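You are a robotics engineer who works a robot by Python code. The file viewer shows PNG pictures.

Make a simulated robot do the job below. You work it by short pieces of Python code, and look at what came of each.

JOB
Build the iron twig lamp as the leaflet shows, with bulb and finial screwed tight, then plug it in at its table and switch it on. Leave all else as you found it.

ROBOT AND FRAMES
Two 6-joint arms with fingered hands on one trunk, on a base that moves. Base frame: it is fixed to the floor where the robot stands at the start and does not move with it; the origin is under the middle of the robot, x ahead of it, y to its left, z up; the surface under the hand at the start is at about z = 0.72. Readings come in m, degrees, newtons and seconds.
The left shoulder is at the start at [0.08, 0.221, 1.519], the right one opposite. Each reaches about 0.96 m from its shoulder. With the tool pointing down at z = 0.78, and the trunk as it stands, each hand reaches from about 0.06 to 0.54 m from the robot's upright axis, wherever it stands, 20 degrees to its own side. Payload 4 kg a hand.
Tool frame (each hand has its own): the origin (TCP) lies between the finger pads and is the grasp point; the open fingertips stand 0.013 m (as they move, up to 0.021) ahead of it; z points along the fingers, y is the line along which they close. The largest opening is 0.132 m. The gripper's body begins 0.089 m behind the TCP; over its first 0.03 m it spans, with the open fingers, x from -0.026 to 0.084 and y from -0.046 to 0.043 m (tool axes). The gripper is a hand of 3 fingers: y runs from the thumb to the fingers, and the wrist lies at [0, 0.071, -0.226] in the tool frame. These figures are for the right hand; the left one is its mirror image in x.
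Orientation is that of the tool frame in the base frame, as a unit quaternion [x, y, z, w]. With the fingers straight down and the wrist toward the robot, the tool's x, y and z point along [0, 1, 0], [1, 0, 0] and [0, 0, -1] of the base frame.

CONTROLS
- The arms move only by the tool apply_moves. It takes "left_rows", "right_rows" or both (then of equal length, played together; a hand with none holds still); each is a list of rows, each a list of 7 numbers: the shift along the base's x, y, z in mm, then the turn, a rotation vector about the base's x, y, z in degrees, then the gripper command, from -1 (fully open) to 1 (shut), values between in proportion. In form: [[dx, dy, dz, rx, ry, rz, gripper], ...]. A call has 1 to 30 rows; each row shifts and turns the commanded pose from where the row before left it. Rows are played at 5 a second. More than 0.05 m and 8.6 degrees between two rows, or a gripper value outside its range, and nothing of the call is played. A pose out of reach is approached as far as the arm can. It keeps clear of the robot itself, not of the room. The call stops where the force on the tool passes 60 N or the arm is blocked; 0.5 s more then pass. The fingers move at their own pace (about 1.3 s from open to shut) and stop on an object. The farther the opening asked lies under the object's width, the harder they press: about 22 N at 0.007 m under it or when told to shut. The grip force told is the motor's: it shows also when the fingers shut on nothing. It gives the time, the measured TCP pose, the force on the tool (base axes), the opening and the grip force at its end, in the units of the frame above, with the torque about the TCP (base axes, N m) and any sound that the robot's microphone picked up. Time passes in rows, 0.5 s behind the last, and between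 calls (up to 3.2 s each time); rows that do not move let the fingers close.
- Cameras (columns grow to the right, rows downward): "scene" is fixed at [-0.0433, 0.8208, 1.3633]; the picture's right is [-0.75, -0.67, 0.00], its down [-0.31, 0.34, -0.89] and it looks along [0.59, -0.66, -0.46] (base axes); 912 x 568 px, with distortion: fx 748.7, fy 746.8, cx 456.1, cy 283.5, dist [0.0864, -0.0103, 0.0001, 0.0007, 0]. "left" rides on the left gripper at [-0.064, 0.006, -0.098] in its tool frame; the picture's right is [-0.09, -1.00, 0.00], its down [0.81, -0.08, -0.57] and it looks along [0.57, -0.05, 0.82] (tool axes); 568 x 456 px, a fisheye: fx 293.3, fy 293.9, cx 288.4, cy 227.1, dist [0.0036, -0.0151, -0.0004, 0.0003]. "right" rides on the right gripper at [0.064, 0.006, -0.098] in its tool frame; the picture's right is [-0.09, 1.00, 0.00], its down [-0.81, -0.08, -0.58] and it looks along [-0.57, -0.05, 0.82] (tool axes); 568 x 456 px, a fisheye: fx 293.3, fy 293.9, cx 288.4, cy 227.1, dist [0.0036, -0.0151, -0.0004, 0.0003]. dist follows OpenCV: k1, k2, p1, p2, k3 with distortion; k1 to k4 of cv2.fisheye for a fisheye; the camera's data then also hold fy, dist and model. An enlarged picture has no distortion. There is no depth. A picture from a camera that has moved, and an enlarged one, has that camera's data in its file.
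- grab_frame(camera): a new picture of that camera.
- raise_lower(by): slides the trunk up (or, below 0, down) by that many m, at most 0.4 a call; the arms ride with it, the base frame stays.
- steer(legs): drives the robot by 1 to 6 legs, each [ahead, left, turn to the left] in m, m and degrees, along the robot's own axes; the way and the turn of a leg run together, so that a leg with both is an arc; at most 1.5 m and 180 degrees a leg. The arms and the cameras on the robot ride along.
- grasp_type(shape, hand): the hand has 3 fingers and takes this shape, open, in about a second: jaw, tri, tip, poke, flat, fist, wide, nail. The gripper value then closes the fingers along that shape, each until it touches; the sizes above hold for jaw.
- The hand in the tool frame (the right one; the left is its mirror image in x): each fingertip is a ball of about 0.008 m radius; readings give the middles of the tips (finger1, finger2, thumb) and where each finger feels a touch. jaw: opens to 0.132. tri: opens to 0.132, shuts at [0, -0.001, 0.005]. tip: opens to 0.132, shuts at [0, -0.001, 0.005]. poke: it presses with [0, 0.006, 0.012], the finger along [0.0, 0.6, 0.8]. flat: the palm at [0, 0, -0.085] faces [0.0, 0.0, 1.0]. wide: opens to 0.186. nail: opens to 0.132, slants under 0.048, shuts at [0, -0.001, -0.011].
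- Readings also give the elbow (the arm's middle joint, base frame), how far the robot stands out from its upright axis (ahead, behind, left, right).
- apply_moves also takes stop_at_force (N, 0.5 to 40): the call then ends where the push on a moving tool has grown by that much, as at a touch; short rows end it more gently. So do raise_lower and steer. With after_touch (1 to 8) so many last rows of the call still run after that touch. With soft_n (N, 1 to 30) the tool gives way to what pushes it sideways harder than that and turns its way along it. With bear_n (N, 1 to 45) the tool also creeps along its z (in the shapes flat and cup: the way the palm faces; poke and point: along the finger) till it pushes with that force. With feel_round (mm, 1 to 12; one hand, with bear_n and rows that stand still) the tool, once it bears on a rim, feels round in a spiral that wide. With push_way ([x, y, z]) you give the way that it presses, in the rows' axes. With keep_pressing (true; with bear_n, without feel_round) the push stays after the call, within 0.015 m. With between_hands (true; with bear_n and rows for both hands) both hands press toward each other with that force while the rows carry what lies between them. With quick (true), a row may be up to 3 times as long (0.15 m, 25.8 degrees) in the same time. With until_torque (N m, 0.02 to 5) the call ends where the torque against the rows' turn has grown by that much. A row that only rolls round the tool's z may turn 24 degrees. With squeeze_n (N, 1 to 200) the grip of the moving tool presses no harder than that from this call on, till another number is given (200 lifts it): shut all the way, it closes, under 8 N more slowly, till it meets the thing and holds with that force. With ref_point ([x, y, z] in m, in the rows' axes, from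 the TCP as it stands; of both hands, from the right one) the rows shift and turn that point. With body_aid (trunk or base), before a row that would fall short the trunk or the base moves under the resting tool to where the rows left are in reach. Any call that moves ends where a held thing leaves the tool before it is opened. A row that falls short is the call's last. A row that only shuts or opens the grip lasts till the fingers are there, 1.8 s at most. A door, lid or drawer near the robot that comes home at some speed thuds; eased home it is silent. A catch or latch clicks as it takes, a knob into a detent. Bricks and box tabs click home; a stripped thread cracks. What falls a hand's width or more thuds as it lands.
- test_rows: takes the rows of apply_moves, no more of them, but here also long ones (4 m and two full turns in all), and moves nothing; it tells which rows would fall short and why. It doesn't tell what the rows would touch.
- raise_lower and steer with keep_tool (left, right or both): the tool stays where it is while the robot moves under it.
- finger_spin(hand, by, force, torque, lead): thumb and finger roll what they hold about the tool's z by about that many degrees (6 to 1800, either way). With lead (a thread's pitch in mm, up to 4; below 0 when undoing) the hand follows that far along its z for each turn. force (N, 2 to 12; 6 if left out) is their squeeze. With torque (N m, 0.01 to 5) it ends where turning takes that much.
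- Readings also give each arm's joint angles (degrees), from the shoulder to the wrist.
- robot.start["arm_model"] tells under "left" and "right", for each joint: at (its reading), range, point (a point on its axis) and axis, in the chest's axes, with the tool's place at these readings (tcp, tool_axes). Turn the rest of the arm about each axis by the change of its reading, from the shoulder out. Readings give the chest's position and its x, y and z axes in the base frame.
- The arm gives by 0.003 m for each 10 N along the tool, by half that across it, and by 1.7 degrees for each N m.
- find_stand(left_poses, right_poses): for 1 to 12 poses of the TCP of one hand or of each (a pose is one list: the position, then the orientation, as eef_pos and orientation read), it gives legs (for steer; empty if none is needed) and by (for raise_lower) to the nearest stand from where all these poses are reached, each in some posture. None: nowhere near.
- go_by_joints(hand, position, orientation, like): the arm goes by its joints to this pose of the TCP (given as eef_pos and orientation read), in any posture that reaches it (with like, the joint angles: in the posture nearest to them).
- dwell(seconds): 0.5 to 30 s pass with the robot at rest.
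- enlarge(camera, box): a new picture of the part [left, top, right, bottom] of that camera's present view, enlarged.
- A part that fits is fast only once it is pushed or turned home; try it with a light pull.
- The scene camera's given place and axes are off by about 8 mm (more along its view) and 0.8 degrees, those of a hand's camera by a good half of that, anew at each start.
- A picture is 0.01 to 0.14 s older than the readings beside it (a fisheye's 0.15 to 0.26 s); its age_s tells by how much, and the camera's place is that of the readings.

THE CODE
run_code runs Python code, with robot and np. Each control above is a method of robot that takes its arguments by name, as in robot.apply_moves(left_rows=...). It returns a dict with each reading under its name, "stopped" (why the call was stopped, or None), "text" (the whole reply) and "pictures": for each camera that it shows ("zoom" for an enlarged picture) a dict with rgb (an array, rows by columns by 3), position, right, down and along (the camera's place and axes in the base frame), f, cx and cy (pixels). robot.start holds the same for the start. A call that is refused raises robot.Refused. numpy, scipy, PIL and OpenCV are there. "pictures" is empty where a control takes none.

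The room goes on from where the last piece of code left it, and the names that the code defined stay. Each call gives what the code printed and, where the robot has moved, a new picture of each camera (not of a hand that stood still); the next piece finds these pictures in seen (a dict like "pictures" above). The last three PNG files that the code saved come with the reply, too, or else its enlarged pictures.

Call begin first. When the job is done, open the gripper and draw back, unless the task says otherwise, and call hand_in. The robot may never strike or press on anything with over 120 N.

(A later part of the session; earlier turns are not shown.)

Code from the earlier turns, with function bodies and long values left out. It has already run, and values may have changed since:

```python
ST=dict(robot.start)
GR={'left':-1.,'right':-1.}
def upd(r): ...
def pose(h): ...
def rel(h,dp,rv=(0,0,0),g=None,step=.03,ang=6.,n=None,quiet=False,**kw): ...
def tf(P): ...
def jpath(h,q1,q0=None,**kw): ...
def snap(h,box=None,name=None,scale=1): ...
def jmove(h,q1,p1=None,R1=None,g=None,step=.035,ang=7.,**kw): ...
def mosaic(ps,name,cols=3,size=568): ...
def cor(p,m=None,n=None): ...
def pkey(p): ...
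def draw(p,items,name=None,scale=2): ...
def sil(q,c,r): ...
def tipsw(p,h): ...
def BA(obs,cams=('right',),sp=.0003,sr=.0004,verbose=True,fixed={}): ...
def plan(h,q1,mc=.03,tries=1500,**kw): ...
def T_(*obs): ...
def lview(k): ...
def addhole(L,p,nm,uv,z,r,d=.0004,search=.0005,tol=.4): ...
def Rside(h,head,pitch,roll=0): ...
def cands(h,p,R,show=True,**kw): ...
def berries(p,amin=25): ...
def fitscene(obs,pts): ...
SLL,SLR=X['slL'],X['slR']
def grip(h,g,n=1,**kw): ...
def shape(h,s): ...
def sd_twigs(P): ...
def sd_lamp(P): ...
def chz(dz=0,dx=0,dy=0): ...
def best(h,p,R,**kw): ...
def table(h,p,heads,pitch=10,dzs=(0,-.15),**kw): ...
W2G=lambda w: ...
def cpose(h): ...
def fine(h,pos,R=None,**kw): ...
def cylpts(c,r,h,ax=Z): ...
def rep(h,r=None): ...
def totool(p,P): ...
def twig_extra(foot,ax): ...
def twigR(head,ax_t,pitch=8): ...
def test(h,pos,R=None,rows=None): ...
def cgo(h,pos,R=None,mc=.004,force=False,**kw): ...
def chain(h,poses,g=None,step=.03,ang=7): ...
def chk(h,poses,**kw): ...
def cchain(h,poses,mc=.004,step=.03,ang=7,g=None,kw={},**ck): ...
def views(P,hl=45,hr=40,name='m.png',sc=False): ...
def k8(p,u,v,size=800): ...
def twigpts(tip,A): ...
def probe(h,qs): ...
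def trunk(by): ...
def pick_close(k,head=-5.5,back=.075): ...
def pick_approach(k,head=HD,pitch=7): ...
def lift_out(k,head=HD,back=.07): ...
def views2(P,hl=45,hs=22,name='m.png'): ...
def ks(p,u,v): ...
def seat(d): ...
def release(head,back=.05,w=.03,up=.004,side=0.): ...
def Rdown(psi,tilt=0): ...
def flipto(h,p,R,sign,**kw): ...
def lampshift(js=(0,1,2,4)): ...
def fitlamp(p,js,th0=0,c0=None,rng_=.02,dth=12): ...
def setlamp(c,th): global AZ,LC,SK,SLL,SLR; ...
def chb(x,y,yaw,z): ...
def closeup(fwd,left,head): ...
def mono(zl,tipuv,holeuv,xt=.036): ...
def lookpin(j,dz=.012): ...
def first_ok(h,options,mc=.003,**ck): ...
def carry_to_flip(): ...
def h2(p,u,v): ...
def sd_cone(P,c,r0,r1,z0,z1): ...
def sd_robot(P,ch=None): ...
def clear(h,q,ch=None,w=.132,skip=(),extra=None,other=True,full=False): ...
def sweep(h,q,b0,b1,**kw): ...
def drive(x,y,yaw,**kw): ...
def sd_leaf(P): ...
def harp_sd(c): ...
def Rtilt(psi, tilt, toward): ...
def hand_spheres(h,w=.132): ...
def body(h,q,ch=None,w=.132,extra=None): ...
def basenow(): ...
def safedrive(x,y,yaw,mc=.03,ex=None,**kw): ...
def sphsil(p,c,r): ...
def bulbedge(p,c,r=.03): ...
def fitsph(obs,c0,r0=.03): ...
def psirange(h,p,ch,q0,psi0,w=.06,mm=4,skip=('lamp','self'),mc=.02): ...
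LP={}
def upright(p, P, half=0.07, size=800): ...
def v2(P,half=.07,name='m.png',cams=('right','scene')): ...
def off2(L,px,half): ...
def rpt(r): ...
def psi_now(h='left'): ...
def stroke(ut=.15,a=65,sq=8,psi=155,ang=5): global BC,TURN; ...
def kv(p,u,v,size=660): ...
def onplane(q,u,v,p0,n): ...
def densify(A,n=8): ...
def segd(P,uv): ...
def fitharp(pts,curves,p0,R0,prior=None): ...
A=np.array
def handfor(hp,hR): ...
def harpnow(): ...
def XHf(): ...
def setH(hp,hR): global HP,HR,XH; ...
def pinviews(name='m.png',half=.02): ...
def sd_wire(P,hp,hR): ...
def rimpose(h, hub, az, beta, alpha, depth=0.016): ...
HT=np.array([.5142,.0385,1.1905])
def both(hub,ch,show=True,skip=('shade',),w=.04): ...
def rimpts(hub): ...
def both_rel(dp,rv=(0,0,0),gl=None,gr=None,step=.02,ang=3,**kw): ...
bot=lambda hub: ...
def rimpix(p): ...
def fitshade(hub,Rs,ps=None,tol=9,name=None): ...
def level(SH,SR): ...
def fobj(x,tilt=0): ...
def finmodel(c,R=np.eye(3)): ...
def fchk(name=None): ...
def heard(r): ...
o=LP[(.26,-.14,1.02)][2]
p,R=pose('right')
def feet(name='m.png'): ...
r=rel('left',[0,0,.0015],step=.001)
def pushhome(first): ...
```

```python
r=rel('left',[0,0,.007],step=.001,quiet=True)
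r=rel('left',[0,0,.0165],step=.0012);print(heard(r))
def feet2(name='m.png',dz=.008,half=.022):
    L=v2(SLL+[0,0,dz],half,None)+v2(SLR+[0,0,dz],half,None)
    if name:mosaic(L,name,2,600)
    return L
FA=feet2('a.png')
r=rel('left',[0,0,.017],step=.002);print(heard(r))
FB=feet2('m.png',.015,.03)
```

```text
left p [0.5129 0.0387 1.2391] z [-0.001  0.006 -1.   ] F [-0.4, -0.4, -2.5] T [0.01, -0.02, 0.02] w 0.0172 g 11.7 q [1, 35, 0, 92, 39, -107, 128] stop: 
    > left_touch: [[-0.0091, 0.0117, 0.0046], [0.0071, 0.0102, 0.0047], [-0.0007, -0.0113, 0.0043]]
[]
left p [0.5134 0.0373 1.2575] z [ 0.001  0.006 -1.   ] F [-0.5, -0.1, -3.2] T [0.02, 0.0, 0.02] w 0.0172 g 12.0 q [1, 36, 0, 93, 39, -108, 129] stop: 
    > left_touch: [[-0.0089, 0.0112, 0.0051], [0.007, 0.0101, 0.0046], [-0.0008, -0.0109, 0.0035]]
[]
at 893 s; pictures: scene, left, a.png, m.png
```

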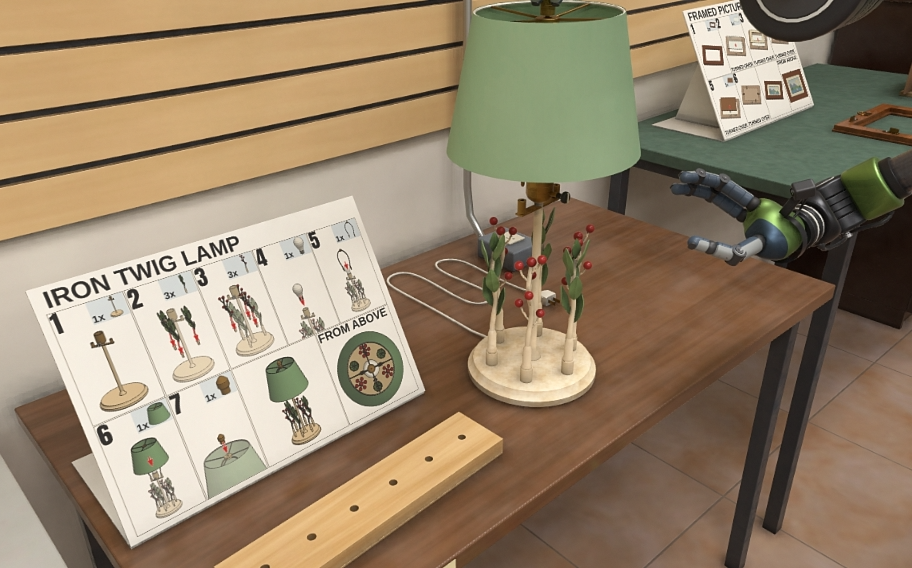

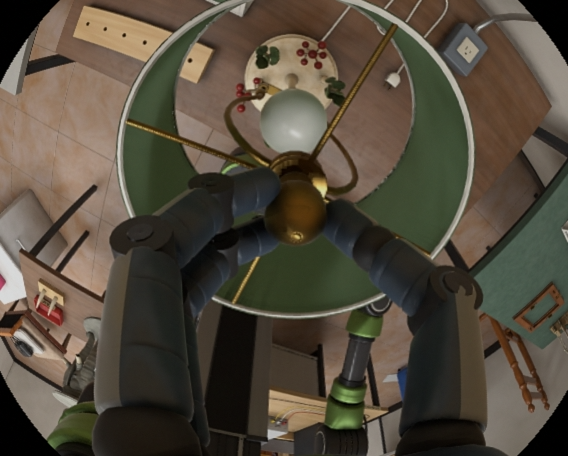

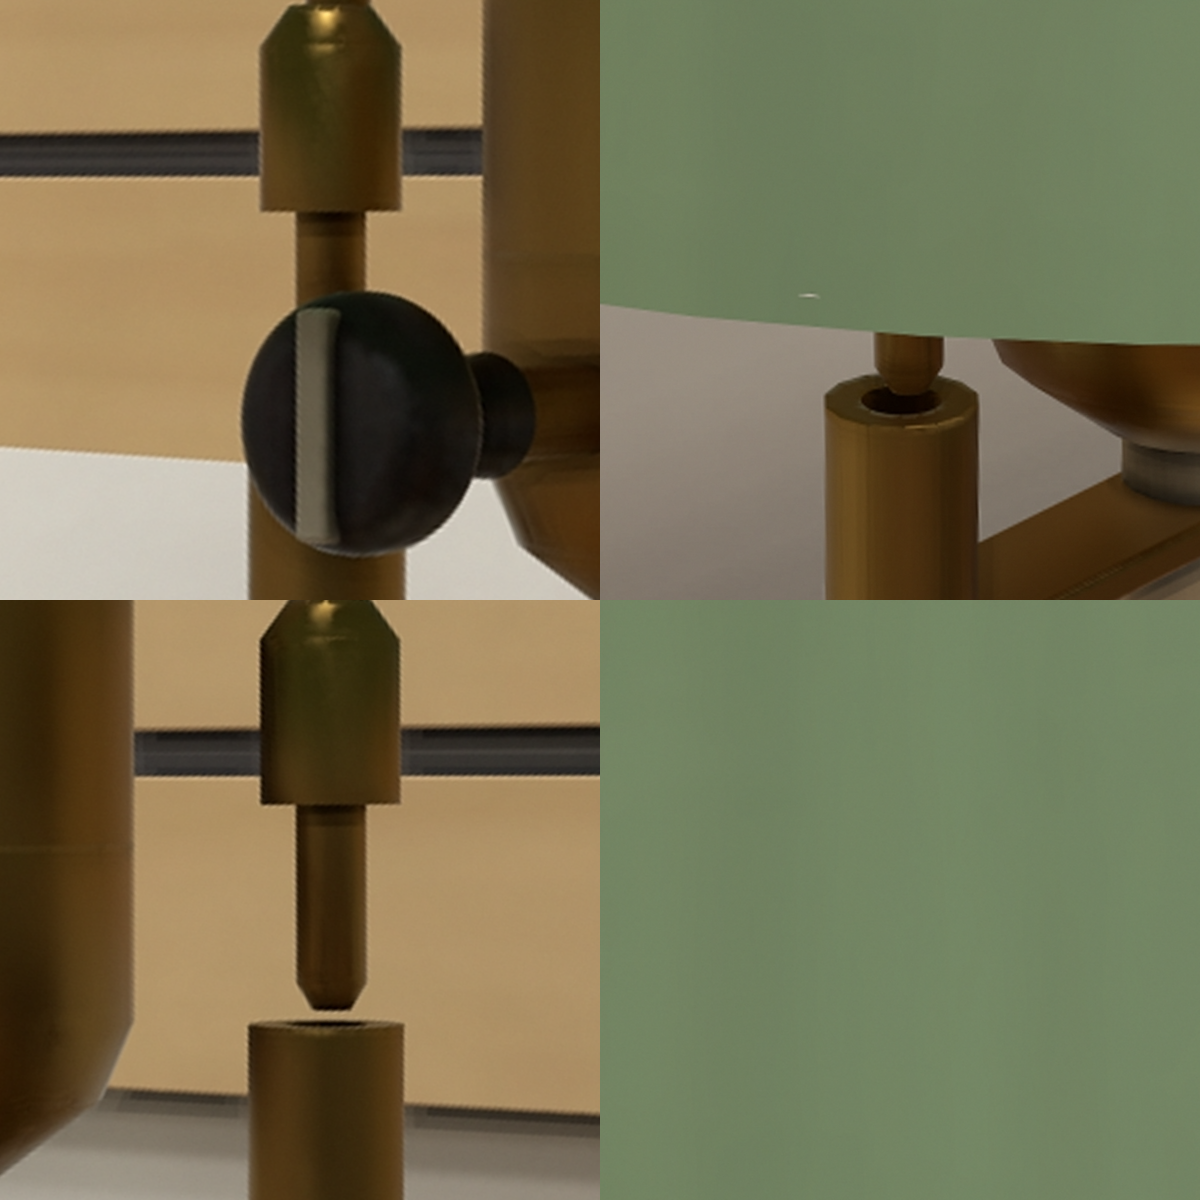

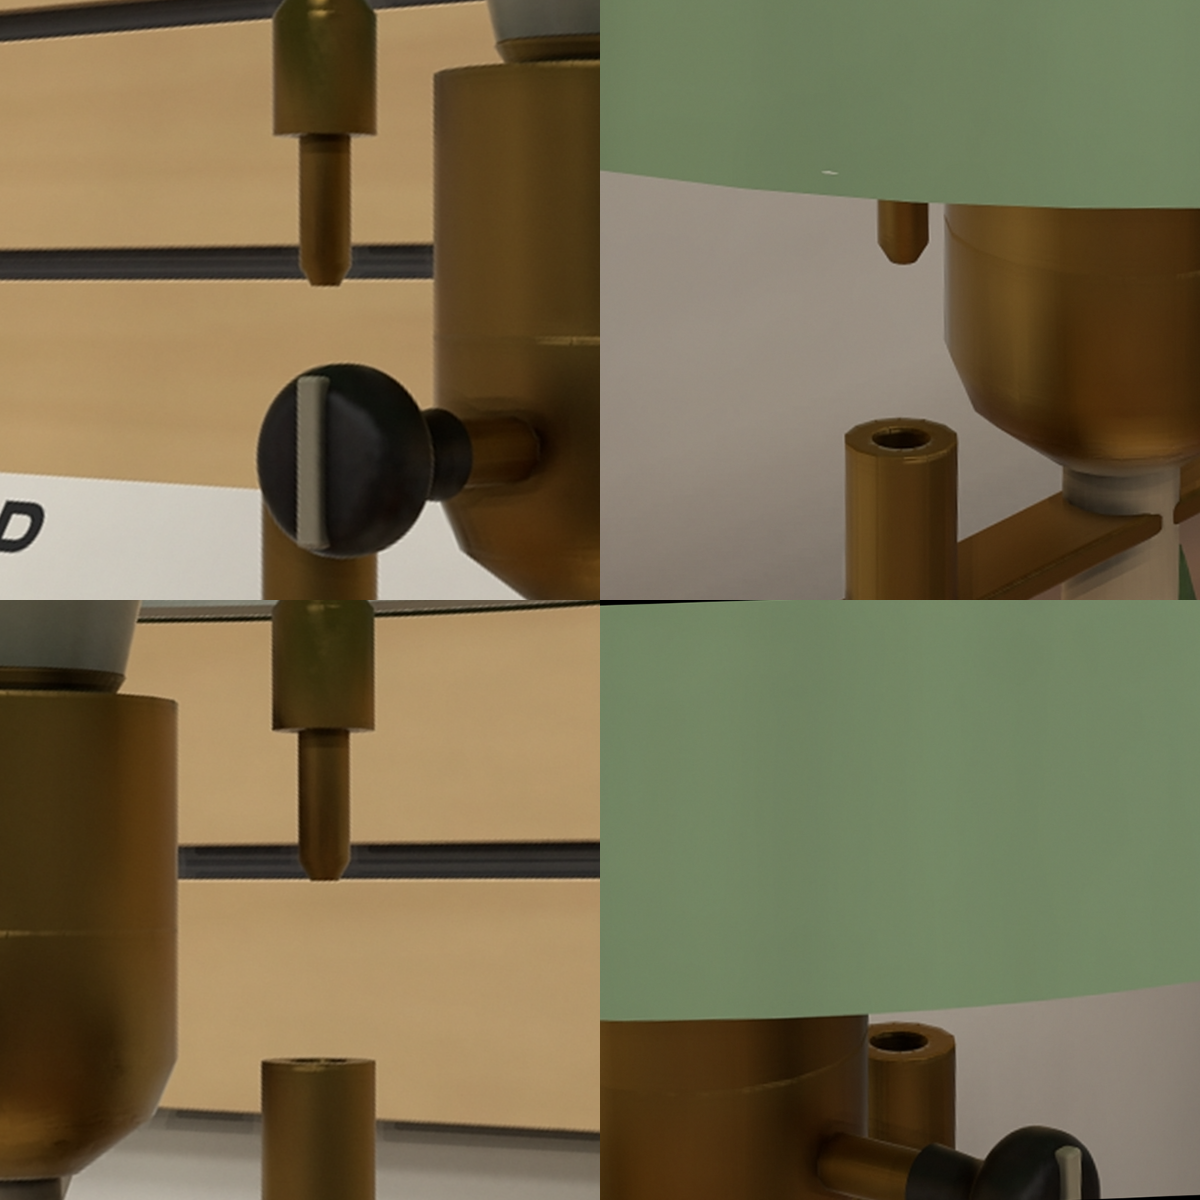

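```python
r=rel('left',[0,.0005,-.016],step=.002);print(heard(r))
FA=feet2('m.png')
```

```text
left p [0.5125 0.0395 1.242 ] z [-0.001  0.006 -1.   ] F [-0.1, -0.9, -2.3] T [0.0, 0.0, 0.0] w 0.0172 g 11.9 q [1, 35, 0, 92, 39, -107, 128] stop: 
    > left_touch: [[-0.0091, 0.0117, 0.0053], [0.0069, 0.0104, 0.0049], [-0.0007, -0.0111, 0.004]]
[]
at 896 s; pictures: scene, left, m.png
```

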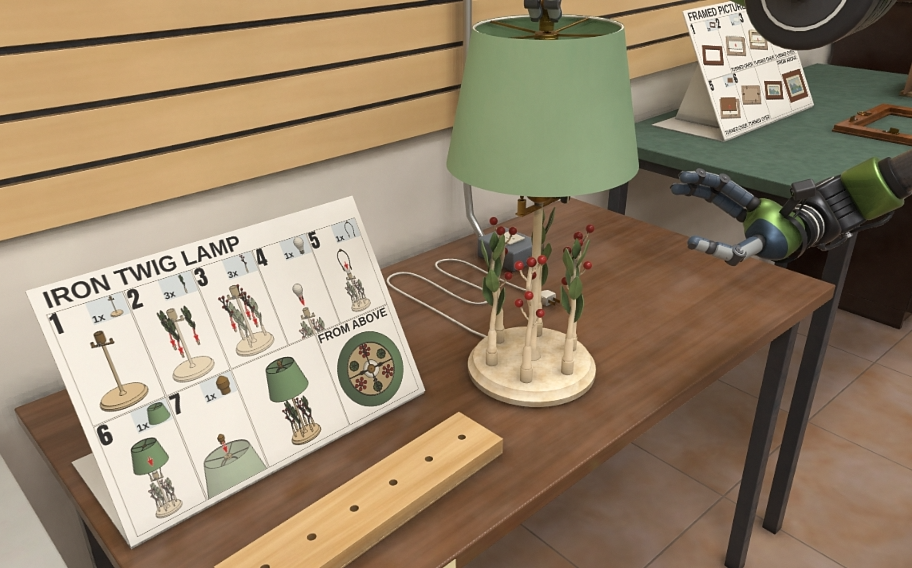

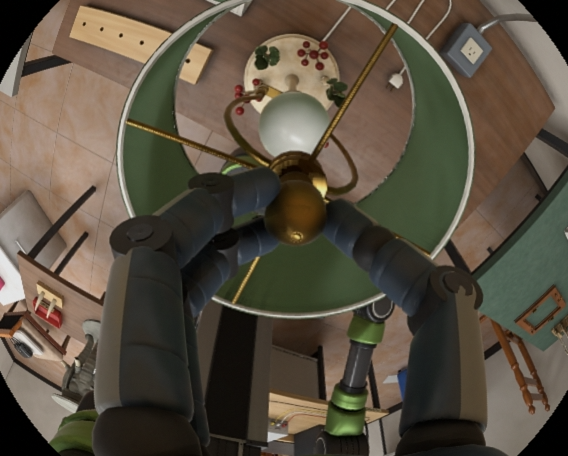

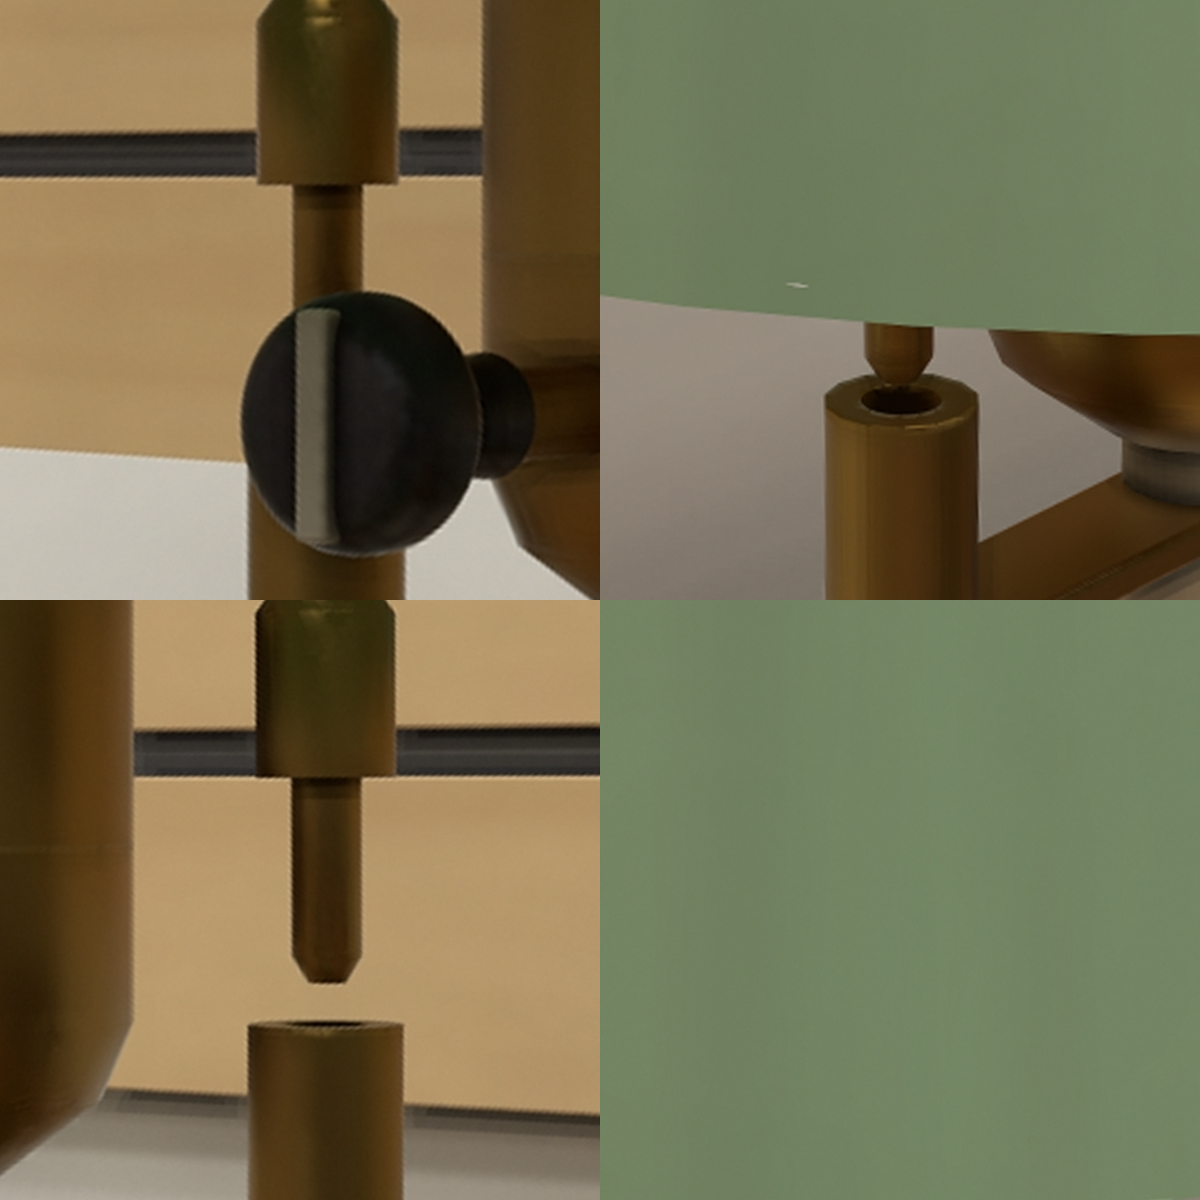

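```python
r=rel('left',[0,0,-.007],step=.001,stop_at_force=3);print(heard(r))
if not r['stopped']:pushhome(.009)
feet();
```

```text
left p [0.5136 0.0394 1.2357] z [-0.001  0.006 -1.   ] F [0.3, 0.1, -2.1] T [0.02, -0.02, -0.03] w 0.0172 g 12.4 q [1, 34, 0, 92, 39, -106, 128] stop: 
    > left_touch: [[-0.0083, 0.0118, 0.005], [0.0069, 0.0098, 0.0057], [-0.0006, -0.011, 0.0048]]
[]
[0.5124, 0.0394, 1.226] [-0.3, 0.2, -2.6] [] None
[0.513, 0.0402, 1.2238] [-0.1, -0.8, -1.0] []
[0.5112, 0.0402, 1.2239] [-0.1, -1.4, 2.0] []
[0.5125, 0.0383, 1.2231] [-0.4, -2.0, 6.9] []
at 901 s; pictures: scene, left, m.png
```

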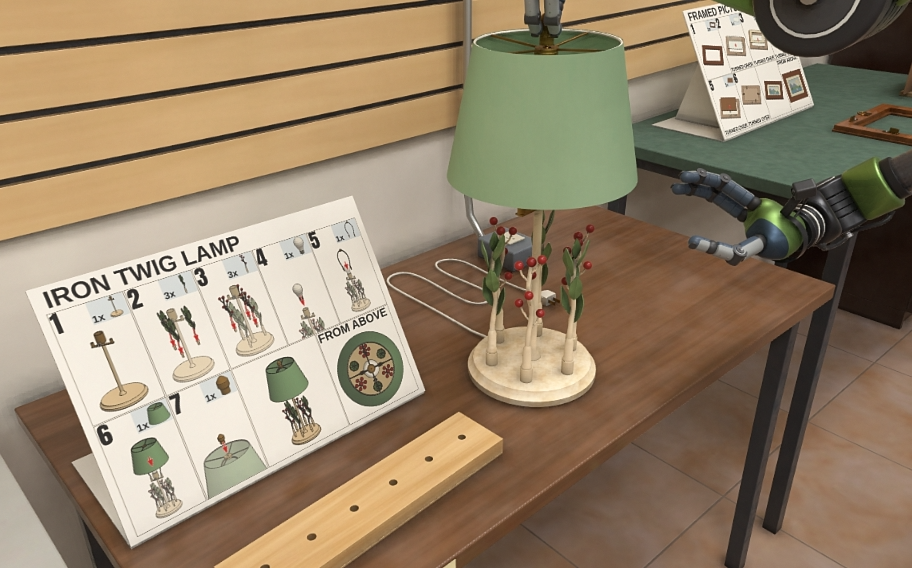

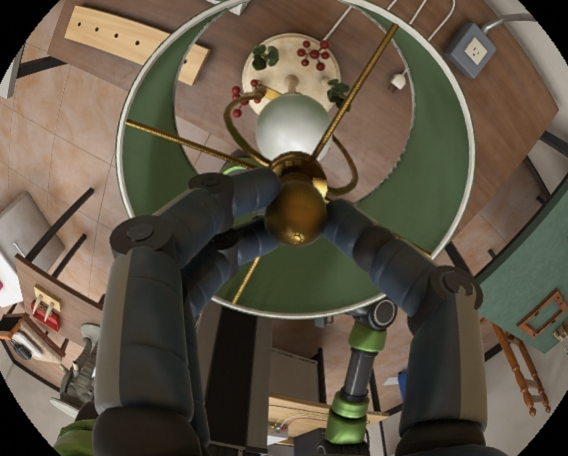

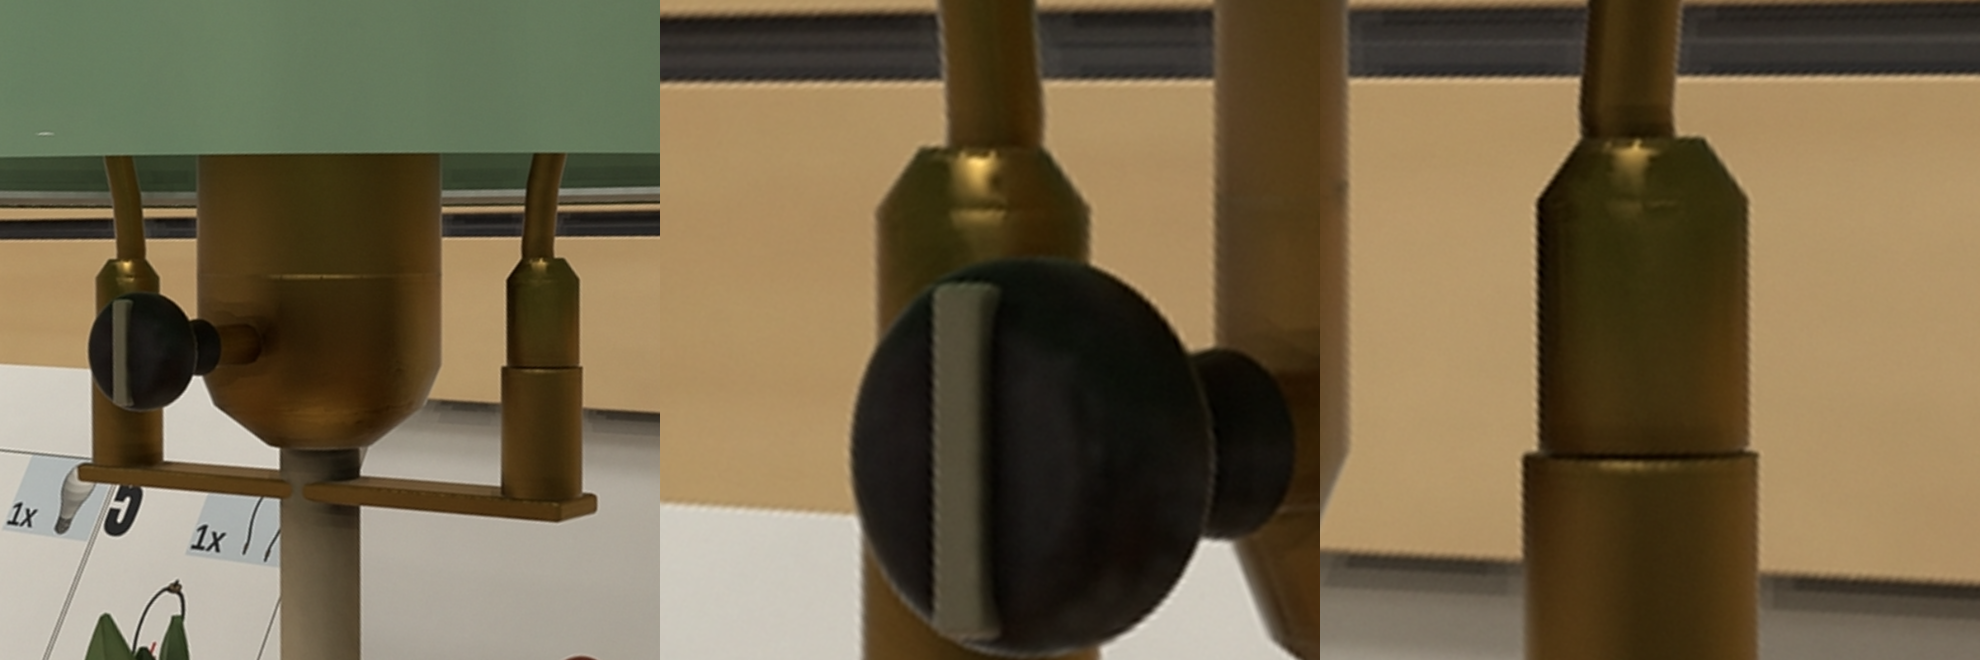

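```python
for i in range(3):
    r=rel('left',[0,-.0003,-.0015],step=.0008,quiet=True,squeeze_n=15);print(ST['left_eef_pos'],ST['left_contact_force'],heard(r),ST.get('left_touch'))
    if 'snap' in r['text']:break
r=upd(robot.dwell(seconds=1));print(ST['left_mean force'],heard(r))
r=rel('left',[0,0,.009],step=.001);print(heard(r))
```

```text
[0.5118, 0.0367, 1.2231] [-0.7, -0.7, 8.4] [] [[-0.0084, 0.0105, 0.0046], [0.0077, 0.0103, 0.0041], [-0.001, -0.0108, 0.0034]]
[0.5126, 0.0384, 1.222] [0.2, -1.2, 9.7] [] [[-0.0093, 0.0107, 0.0051], [0.0086, 0.0097, 0.004], [-0.0007, -0.0111, 0.0037]]
[0.5121, 0.0383, 1.2218] [0.1, -0.7, 13.5] [] [[-0.0092, 0.0111, 0.0039], [0.0078, 0.01, 0.0041], [-0.0011, -0.0111, 0.004]]
[-0.2, -0.07, 13.75] []
left p [0.512  0.0388 1.2251] z [-0.001  0.004 -1.   ] F [0.5, -0.3, 0.2] T [-0.04, 0.0, 0.0] w 0.0173 g 15.2 q [1, 34, 0, 91, 38, -105, 126] stop: 
    > left_touch: [[-0.0095, 0.0119, 0.0043], [0.0079, 0.0101, 0.0049], [-0.001, -0.0111, 0.0042]]
[]
at 906 s; pictures: scene
```

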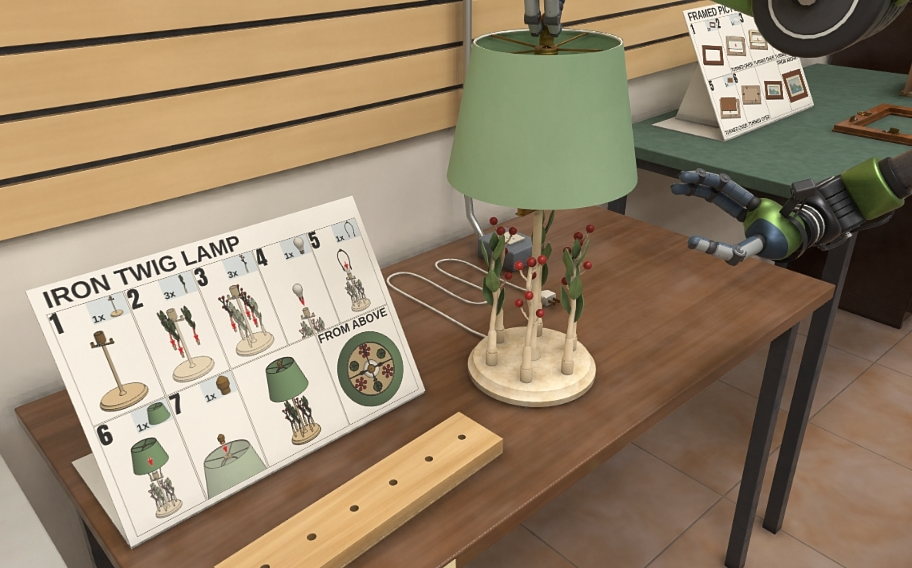

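```python
grip('left',W2G(.045),2)
rel('left',[0,0,.05],step=.01)
p,R=pose('left');cgo('left',np.r_[p[:2],1.285],Rdown(145),step=.01)
shape('left','poke');print(ST['left_fingertips'],ST['left_width'],GR['left'])
a=snap('left',name='a.png',scale=2)
```

```text
left p [0.5109 0.0378 1.2733] z [ 0.001  0.006 -1.   ] F [-0.6, -0.7, -0.3] T [-0.01, 0.01, -0.01] w 0.0452 g 0.1 q [1, 38, 0, 94, 40, -110, 131] stop: 
  check {'ok': True, 'clear': (0.058, 'shade'), 'margin': np.float64(6.6), 'jump': 2, 'q': array([ -1.9,  34.8,   0. , 100.7,  21. , -99.8, 157. ])}
left p [0.5129 0.0365 1.2867] z [-0.001 -0.003 -1.   ] F [0.0, 0.3, -0.2] T [-0.03, 0.01, 0.01] w 0.0452 g 0.0 q [-2, 35, 0, 101, 21, -100, 157] stop: 
[[-0.0122, 0.0148, -0.0198], [0.0119, 0.0133, -0.0213], [-0.0002, 0.0247, -0.013]] 0.0003 -1.0
at 913 s; pictures: scene, left, a.png
```

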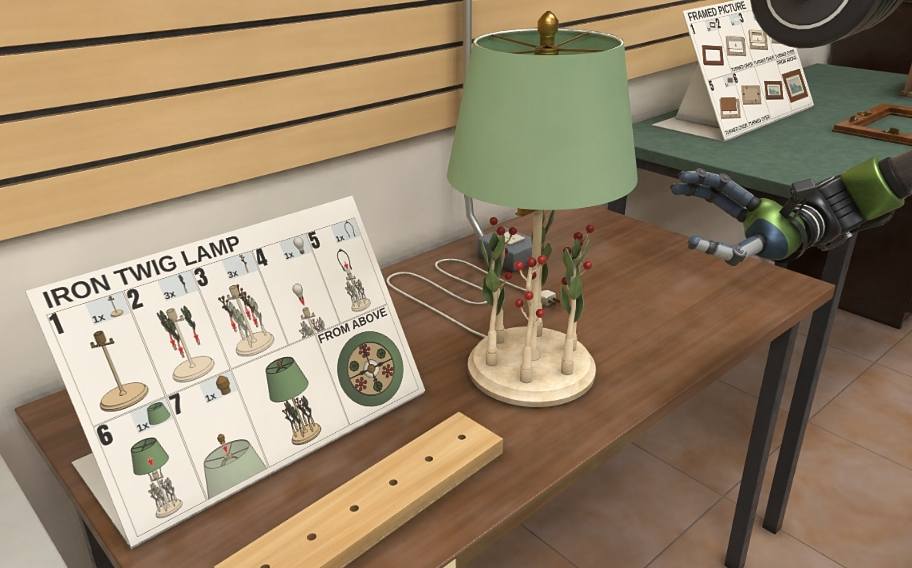

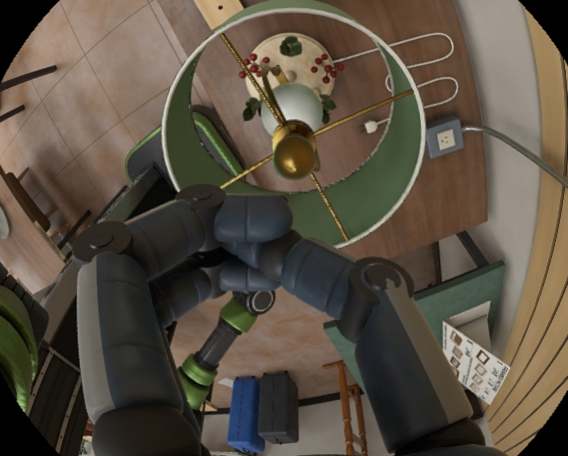

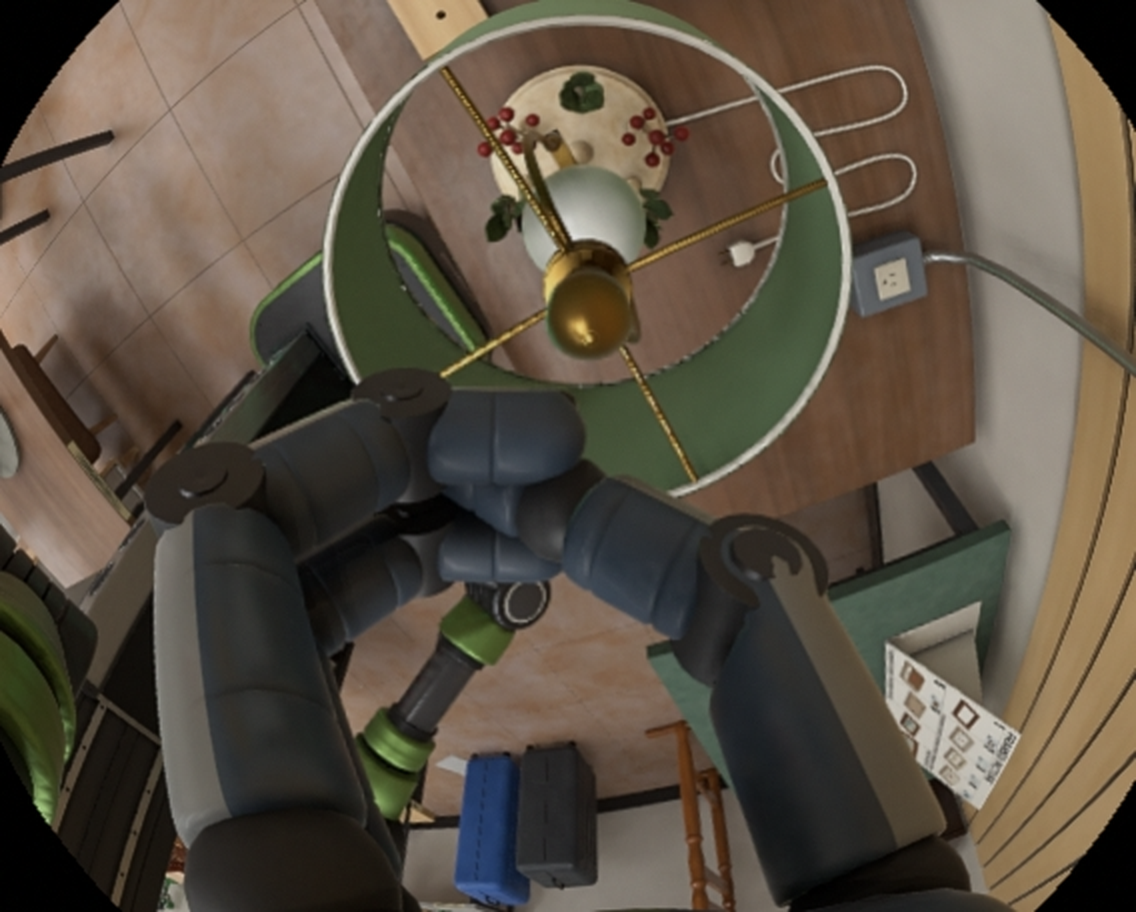

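```python
r=upd(robot.dwell(seconds=1.5));print(r['text'])
a=snap('left',name='a.png',scale=1.5)
```

```text
clock: 914.2
left_eef_pos: [0.5129, 0.0369, 1.2866]
left_orientation: [-0.46, 0.888, 0.0, 0.0]
left_contact_force: [-0.6, 0.0, -0.5]
left_mean force: [-0.19, 0.0, -0.04]
left_torque: [0.0, 0.03, 0.01]
left_width: 0.0003
left_grasp_force: 0.1
left_shape: poke
left_fingertips: [[-0.0126, 0.0152, -0.0218], [0.0114, 0.0134, -0.0215], [0.0005, 0.026, -0.0137]]
left_joint angles: [-1.8, 34.9, 0.0, 101.2, 21.4, -100.3, 157.0]
left_elbow: [0.1864, 0.0836, 1.2905]
right_eef_pos: [0.3488, -0.0726, 0.9872]
right_orientation: [0.49, 0.357, 0.781, -0.151]
right_contact_force: [-0.9, 0.1, 0.4]
right_mean force: [-0.02, -0.14, 0.02]
right_torque: [0.02, 0.04, 0.04]
right_width: 0.091
right_grasp_force: 0.1
right_shape: tip
right_fingertips: [[0.0117, 0.0531, 0.0068], [-0.0126, 0.0526, 0.0052], [-0.0004, -0.054, 0.0043]]
right_joint angles: [-12.6, 4.4, 0.0, 45.3, 100.7, -72.5, -70.4]
right_elbow: [0.0105, -0.334, 1.2072]
trunk travel left (down, up): [-0.831, 0.009]
robot x, y, heading: [-0.1356, -0.1301, 0.3]
stands out: [0.706, 0.29, 0.295, 0.306]
chest position: [-0.1321, -0.1282, 1.5792]
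chest axes: [[1.0, 0.0044, -0.0026], [-0.0044, 1.0, -0.0001], [0.0026, 0.0002, 1.0]]
at 914 s; pictures: scene, a.png
```

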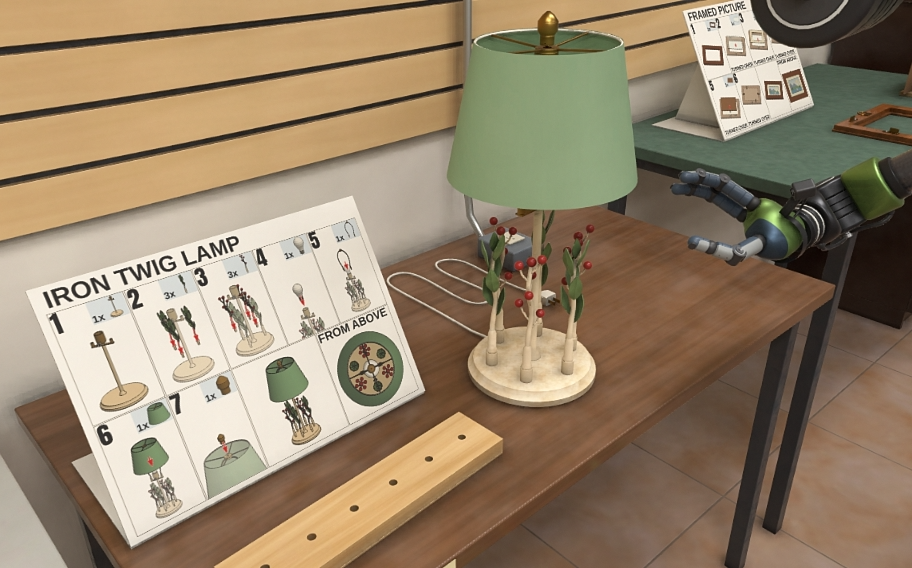

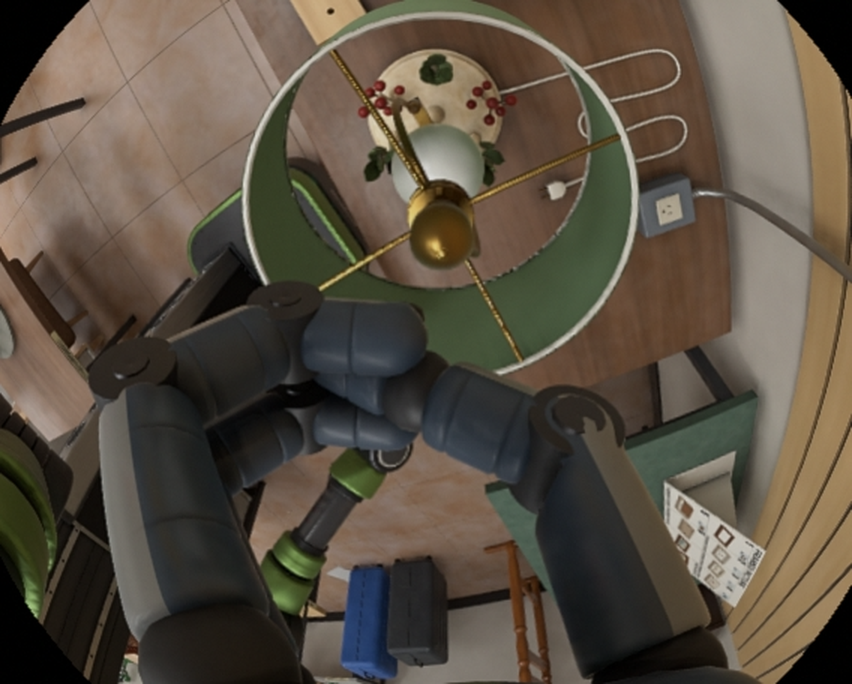

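```python
shape('left','tip');upd(robot.dwell(seconds=1));print(ST['left_fingertips'])
shape('left','poke');upd(robot.dwell(seconds=1));print(ST['left_fingertips'])
a=snap('left',name='a.png',scale=1.5)
```

```text
[[-0.0122, 0.074, 0.0045], [0.0116, 0.0744, 0.0054], [0.0, -0.0755, 0.0046]]
[[-0.0114, 0.0147, -0.0223], [0.0118, 0.0136, -0.023], [-0.0004, 0.0271, -0.0132]]
at 919 s; pictures: scene, a.png
```

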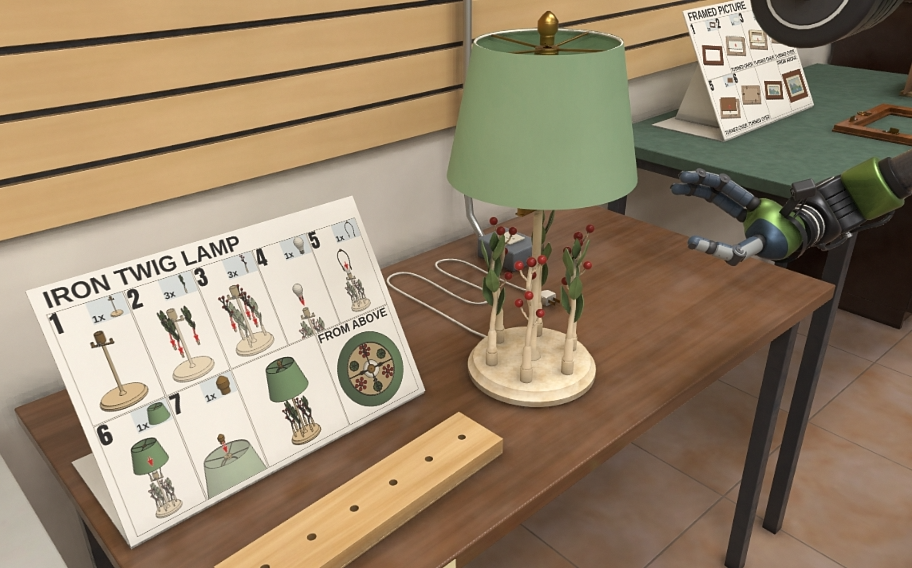

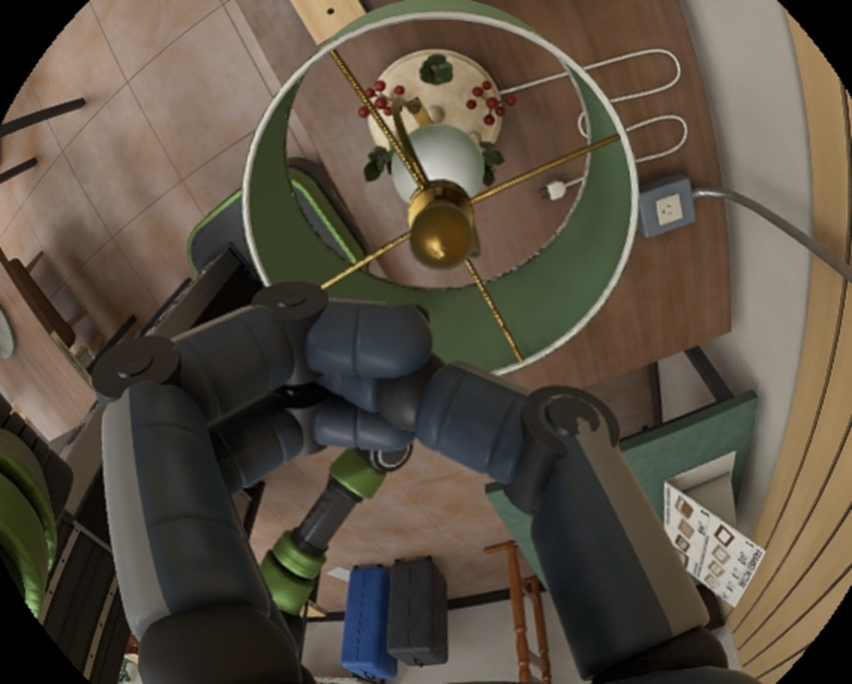

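```python
grip('left',1,4);print(ST['left_fingertips'],ST['left_width'],ST['left_grasp_force'],ST.get('left_touch'))
a=snap('left',name='a.png',scale=1.5)
```

```text
[[-0.0114, 0.0147, -0.0223], [0.0118, 0.0136, -0.023], [-0.0004, 0.0271, -0.0132]] 0.0 0.0 [[-0.0095, 0.0119, 0.0043], [0.0079, 0.0101, 0.0049], [-0.001, -0.0111, 0.0042]]
at 920 s; pictures: scene, a.png
```

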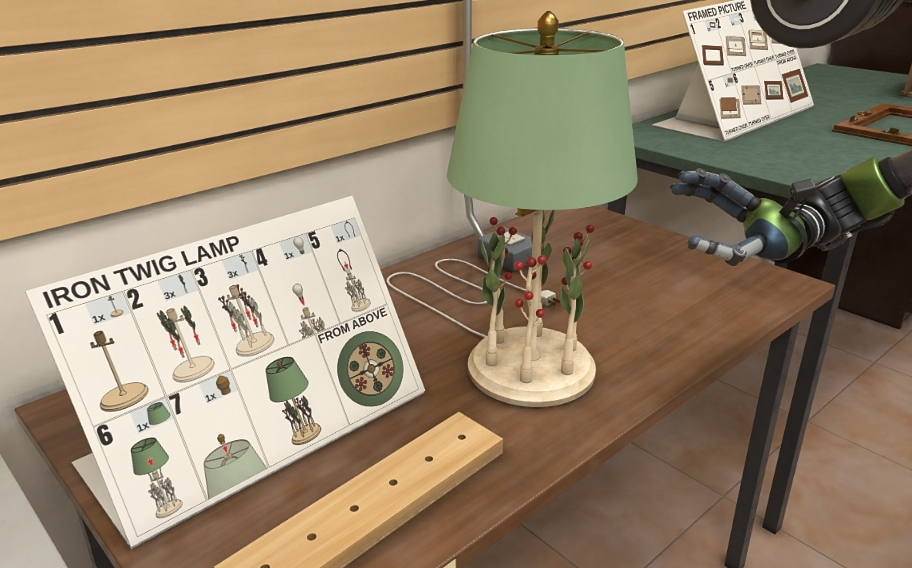

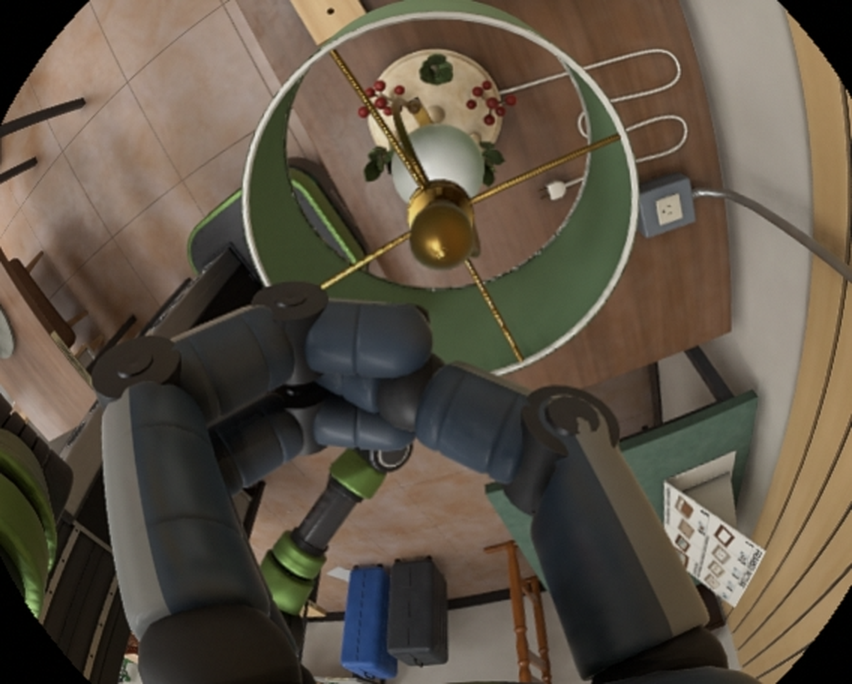

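```python
shape('left','tip');upd(robot.dwell(seconds=.6))
grip('left',W2G(.002),2,squeeze_n=4);print(ST['left_fingertips'],ST['left_width'])
pol=lambda r,az,z:np.r_[HT[:2]+r*A([np.cos(np.radians(az)),np.sin(np.radians(az))]),z]
Rf=Rdown(140)
cgo('left',pol(.052,135,1.27),Rf,skip=('shade',))
fine('left',pol(.052,135,1.215),Rf,step=.012)
fine('left',pol(.052,135,1.2),Rf,step=.005,stop_at_force=2.5)
a=snap('left',name='a.png',scale=1.5)
```

```text
[[-0.0124, 0.0055, 0.005], [0.0118, 0.0048, 0.0053], [0.0003, -0.0036, 0.0033]] 0.0
  check {'ok': True, 'clear': (0.061, 'harp'), 'margin': np.float64(11.5), 'jump': 1, 'q': array([   3.1,   29.9,    0. ,  106.5,   27. , -103.5,  151. ])}
left p [0.4768 0.077  1.2693] z [ 0.004  0.002 -1.   ] F [0.2, 0.9, -0.5] T [-0.01, 0.0, -0.02] w 0.0 g 4.1 q [3, 30, 0, 108, 27, -104, 151] stop: 
left p [0.4751 0.0751 1.2126] z [ 0.001 -0.002 -1.   ] F [0.5, -0.1, -0.1] T [-0.03, 0.03, 0.0] w 0.0 g 4.6 q [3, 24, 0, 105, 26, -97, 148] stop: 
left p [0.477  0.0744 1.2003] z [ 0.001 -0.002 -1.   ] F [-0.2, 0.1, 0.6] T [-0.06, 0.0, 0.01] w 0.0 g 3.6 q [3, 24, 0, 104, 27, -96, 146] stop: stopped in row 3 (left hand): the force on the tool changed by as much as was asked; the commanded pose now li
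    > left_touch: [-, -, [0.0034, -0.0456, -0.032]]
at 931 s; pictures: scene, left, a.png
```

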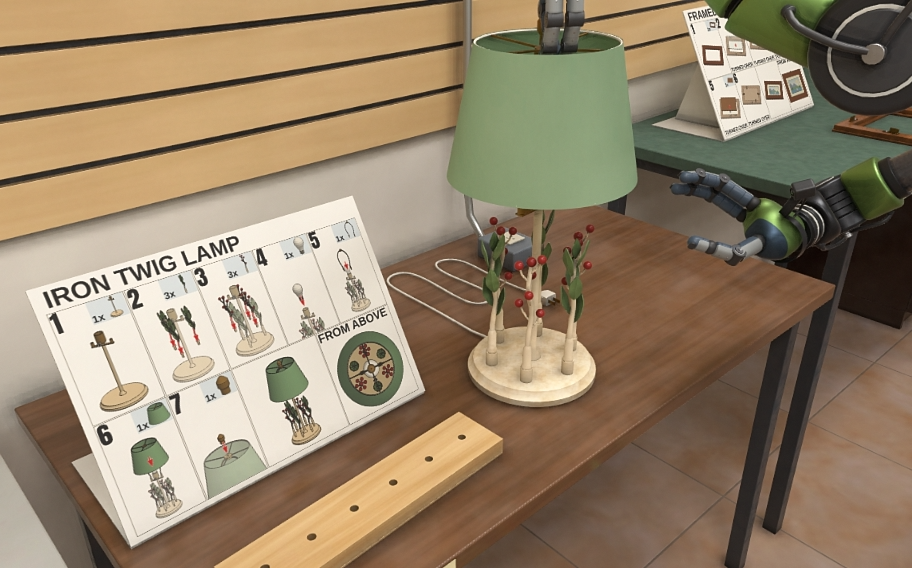

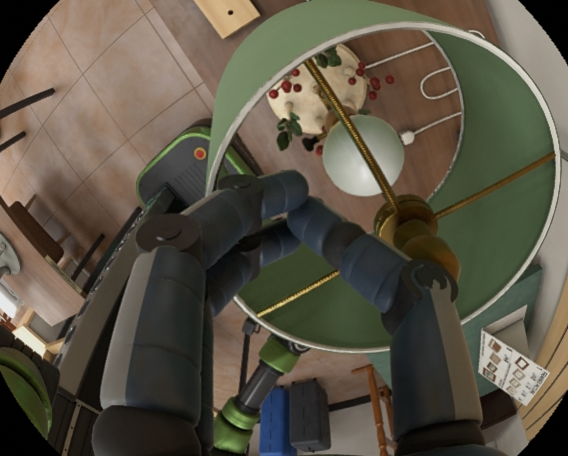

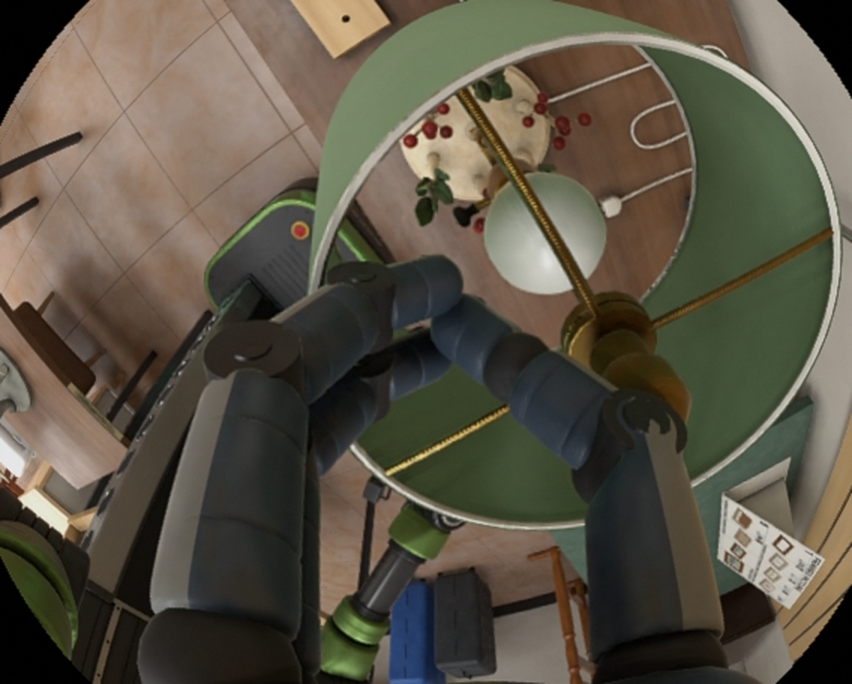

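```python
rel('left',[-.002,.002,.045],step=.012)
grip('left',W2G(.02),2)
cgo('left',pol(.056,181,1.24),Rdown(108),skip=('shade',))
fine('left',pol(.056,181,1.2015),Rdown(108),step=.006,stop_at_force=2.5)
a=snap('left',name='a.png',scale=1.5)
```

```text
left p [0.4745 0.0794 1.2464] z [ 0.  0. -1.] F [0.5, 0.1, -0.5] T [0.0, 0.01, 0.03] w 0.0 g 3.9 q [4, 27, 0, 107, 27, -101, 149] stop: 
  check {'ok': True, 'clear': (0.039, 'harp'), 'margin': np.float64(3.5), 'jump': 2, 'q': array([   1.1,   28.6,    0. ,  102.5,   41.5, -111.5,  129.2])}
left p [0.459  0.0365 1.2381] z [ 0.001  0.004 -1.   ] F [0.2, -1.2, 0.6] T [-0.02, -0.02, -0.01] w 0.0194 g 0.1 q [1, 28, 0, 104, 41, -112, 130] stop: 
left p [0.459  0.0364 1.2017] z [-0.001 -0.006 -1.   ] F [-0.6, -0.1, -0.1] T [-0.01, 0.03, 0.0] w 0.0194 g 0.1 q [1, 25, 0, 101, 41, -108, 126] stop:
at 937 s; pictures: scene, left, a.png
```

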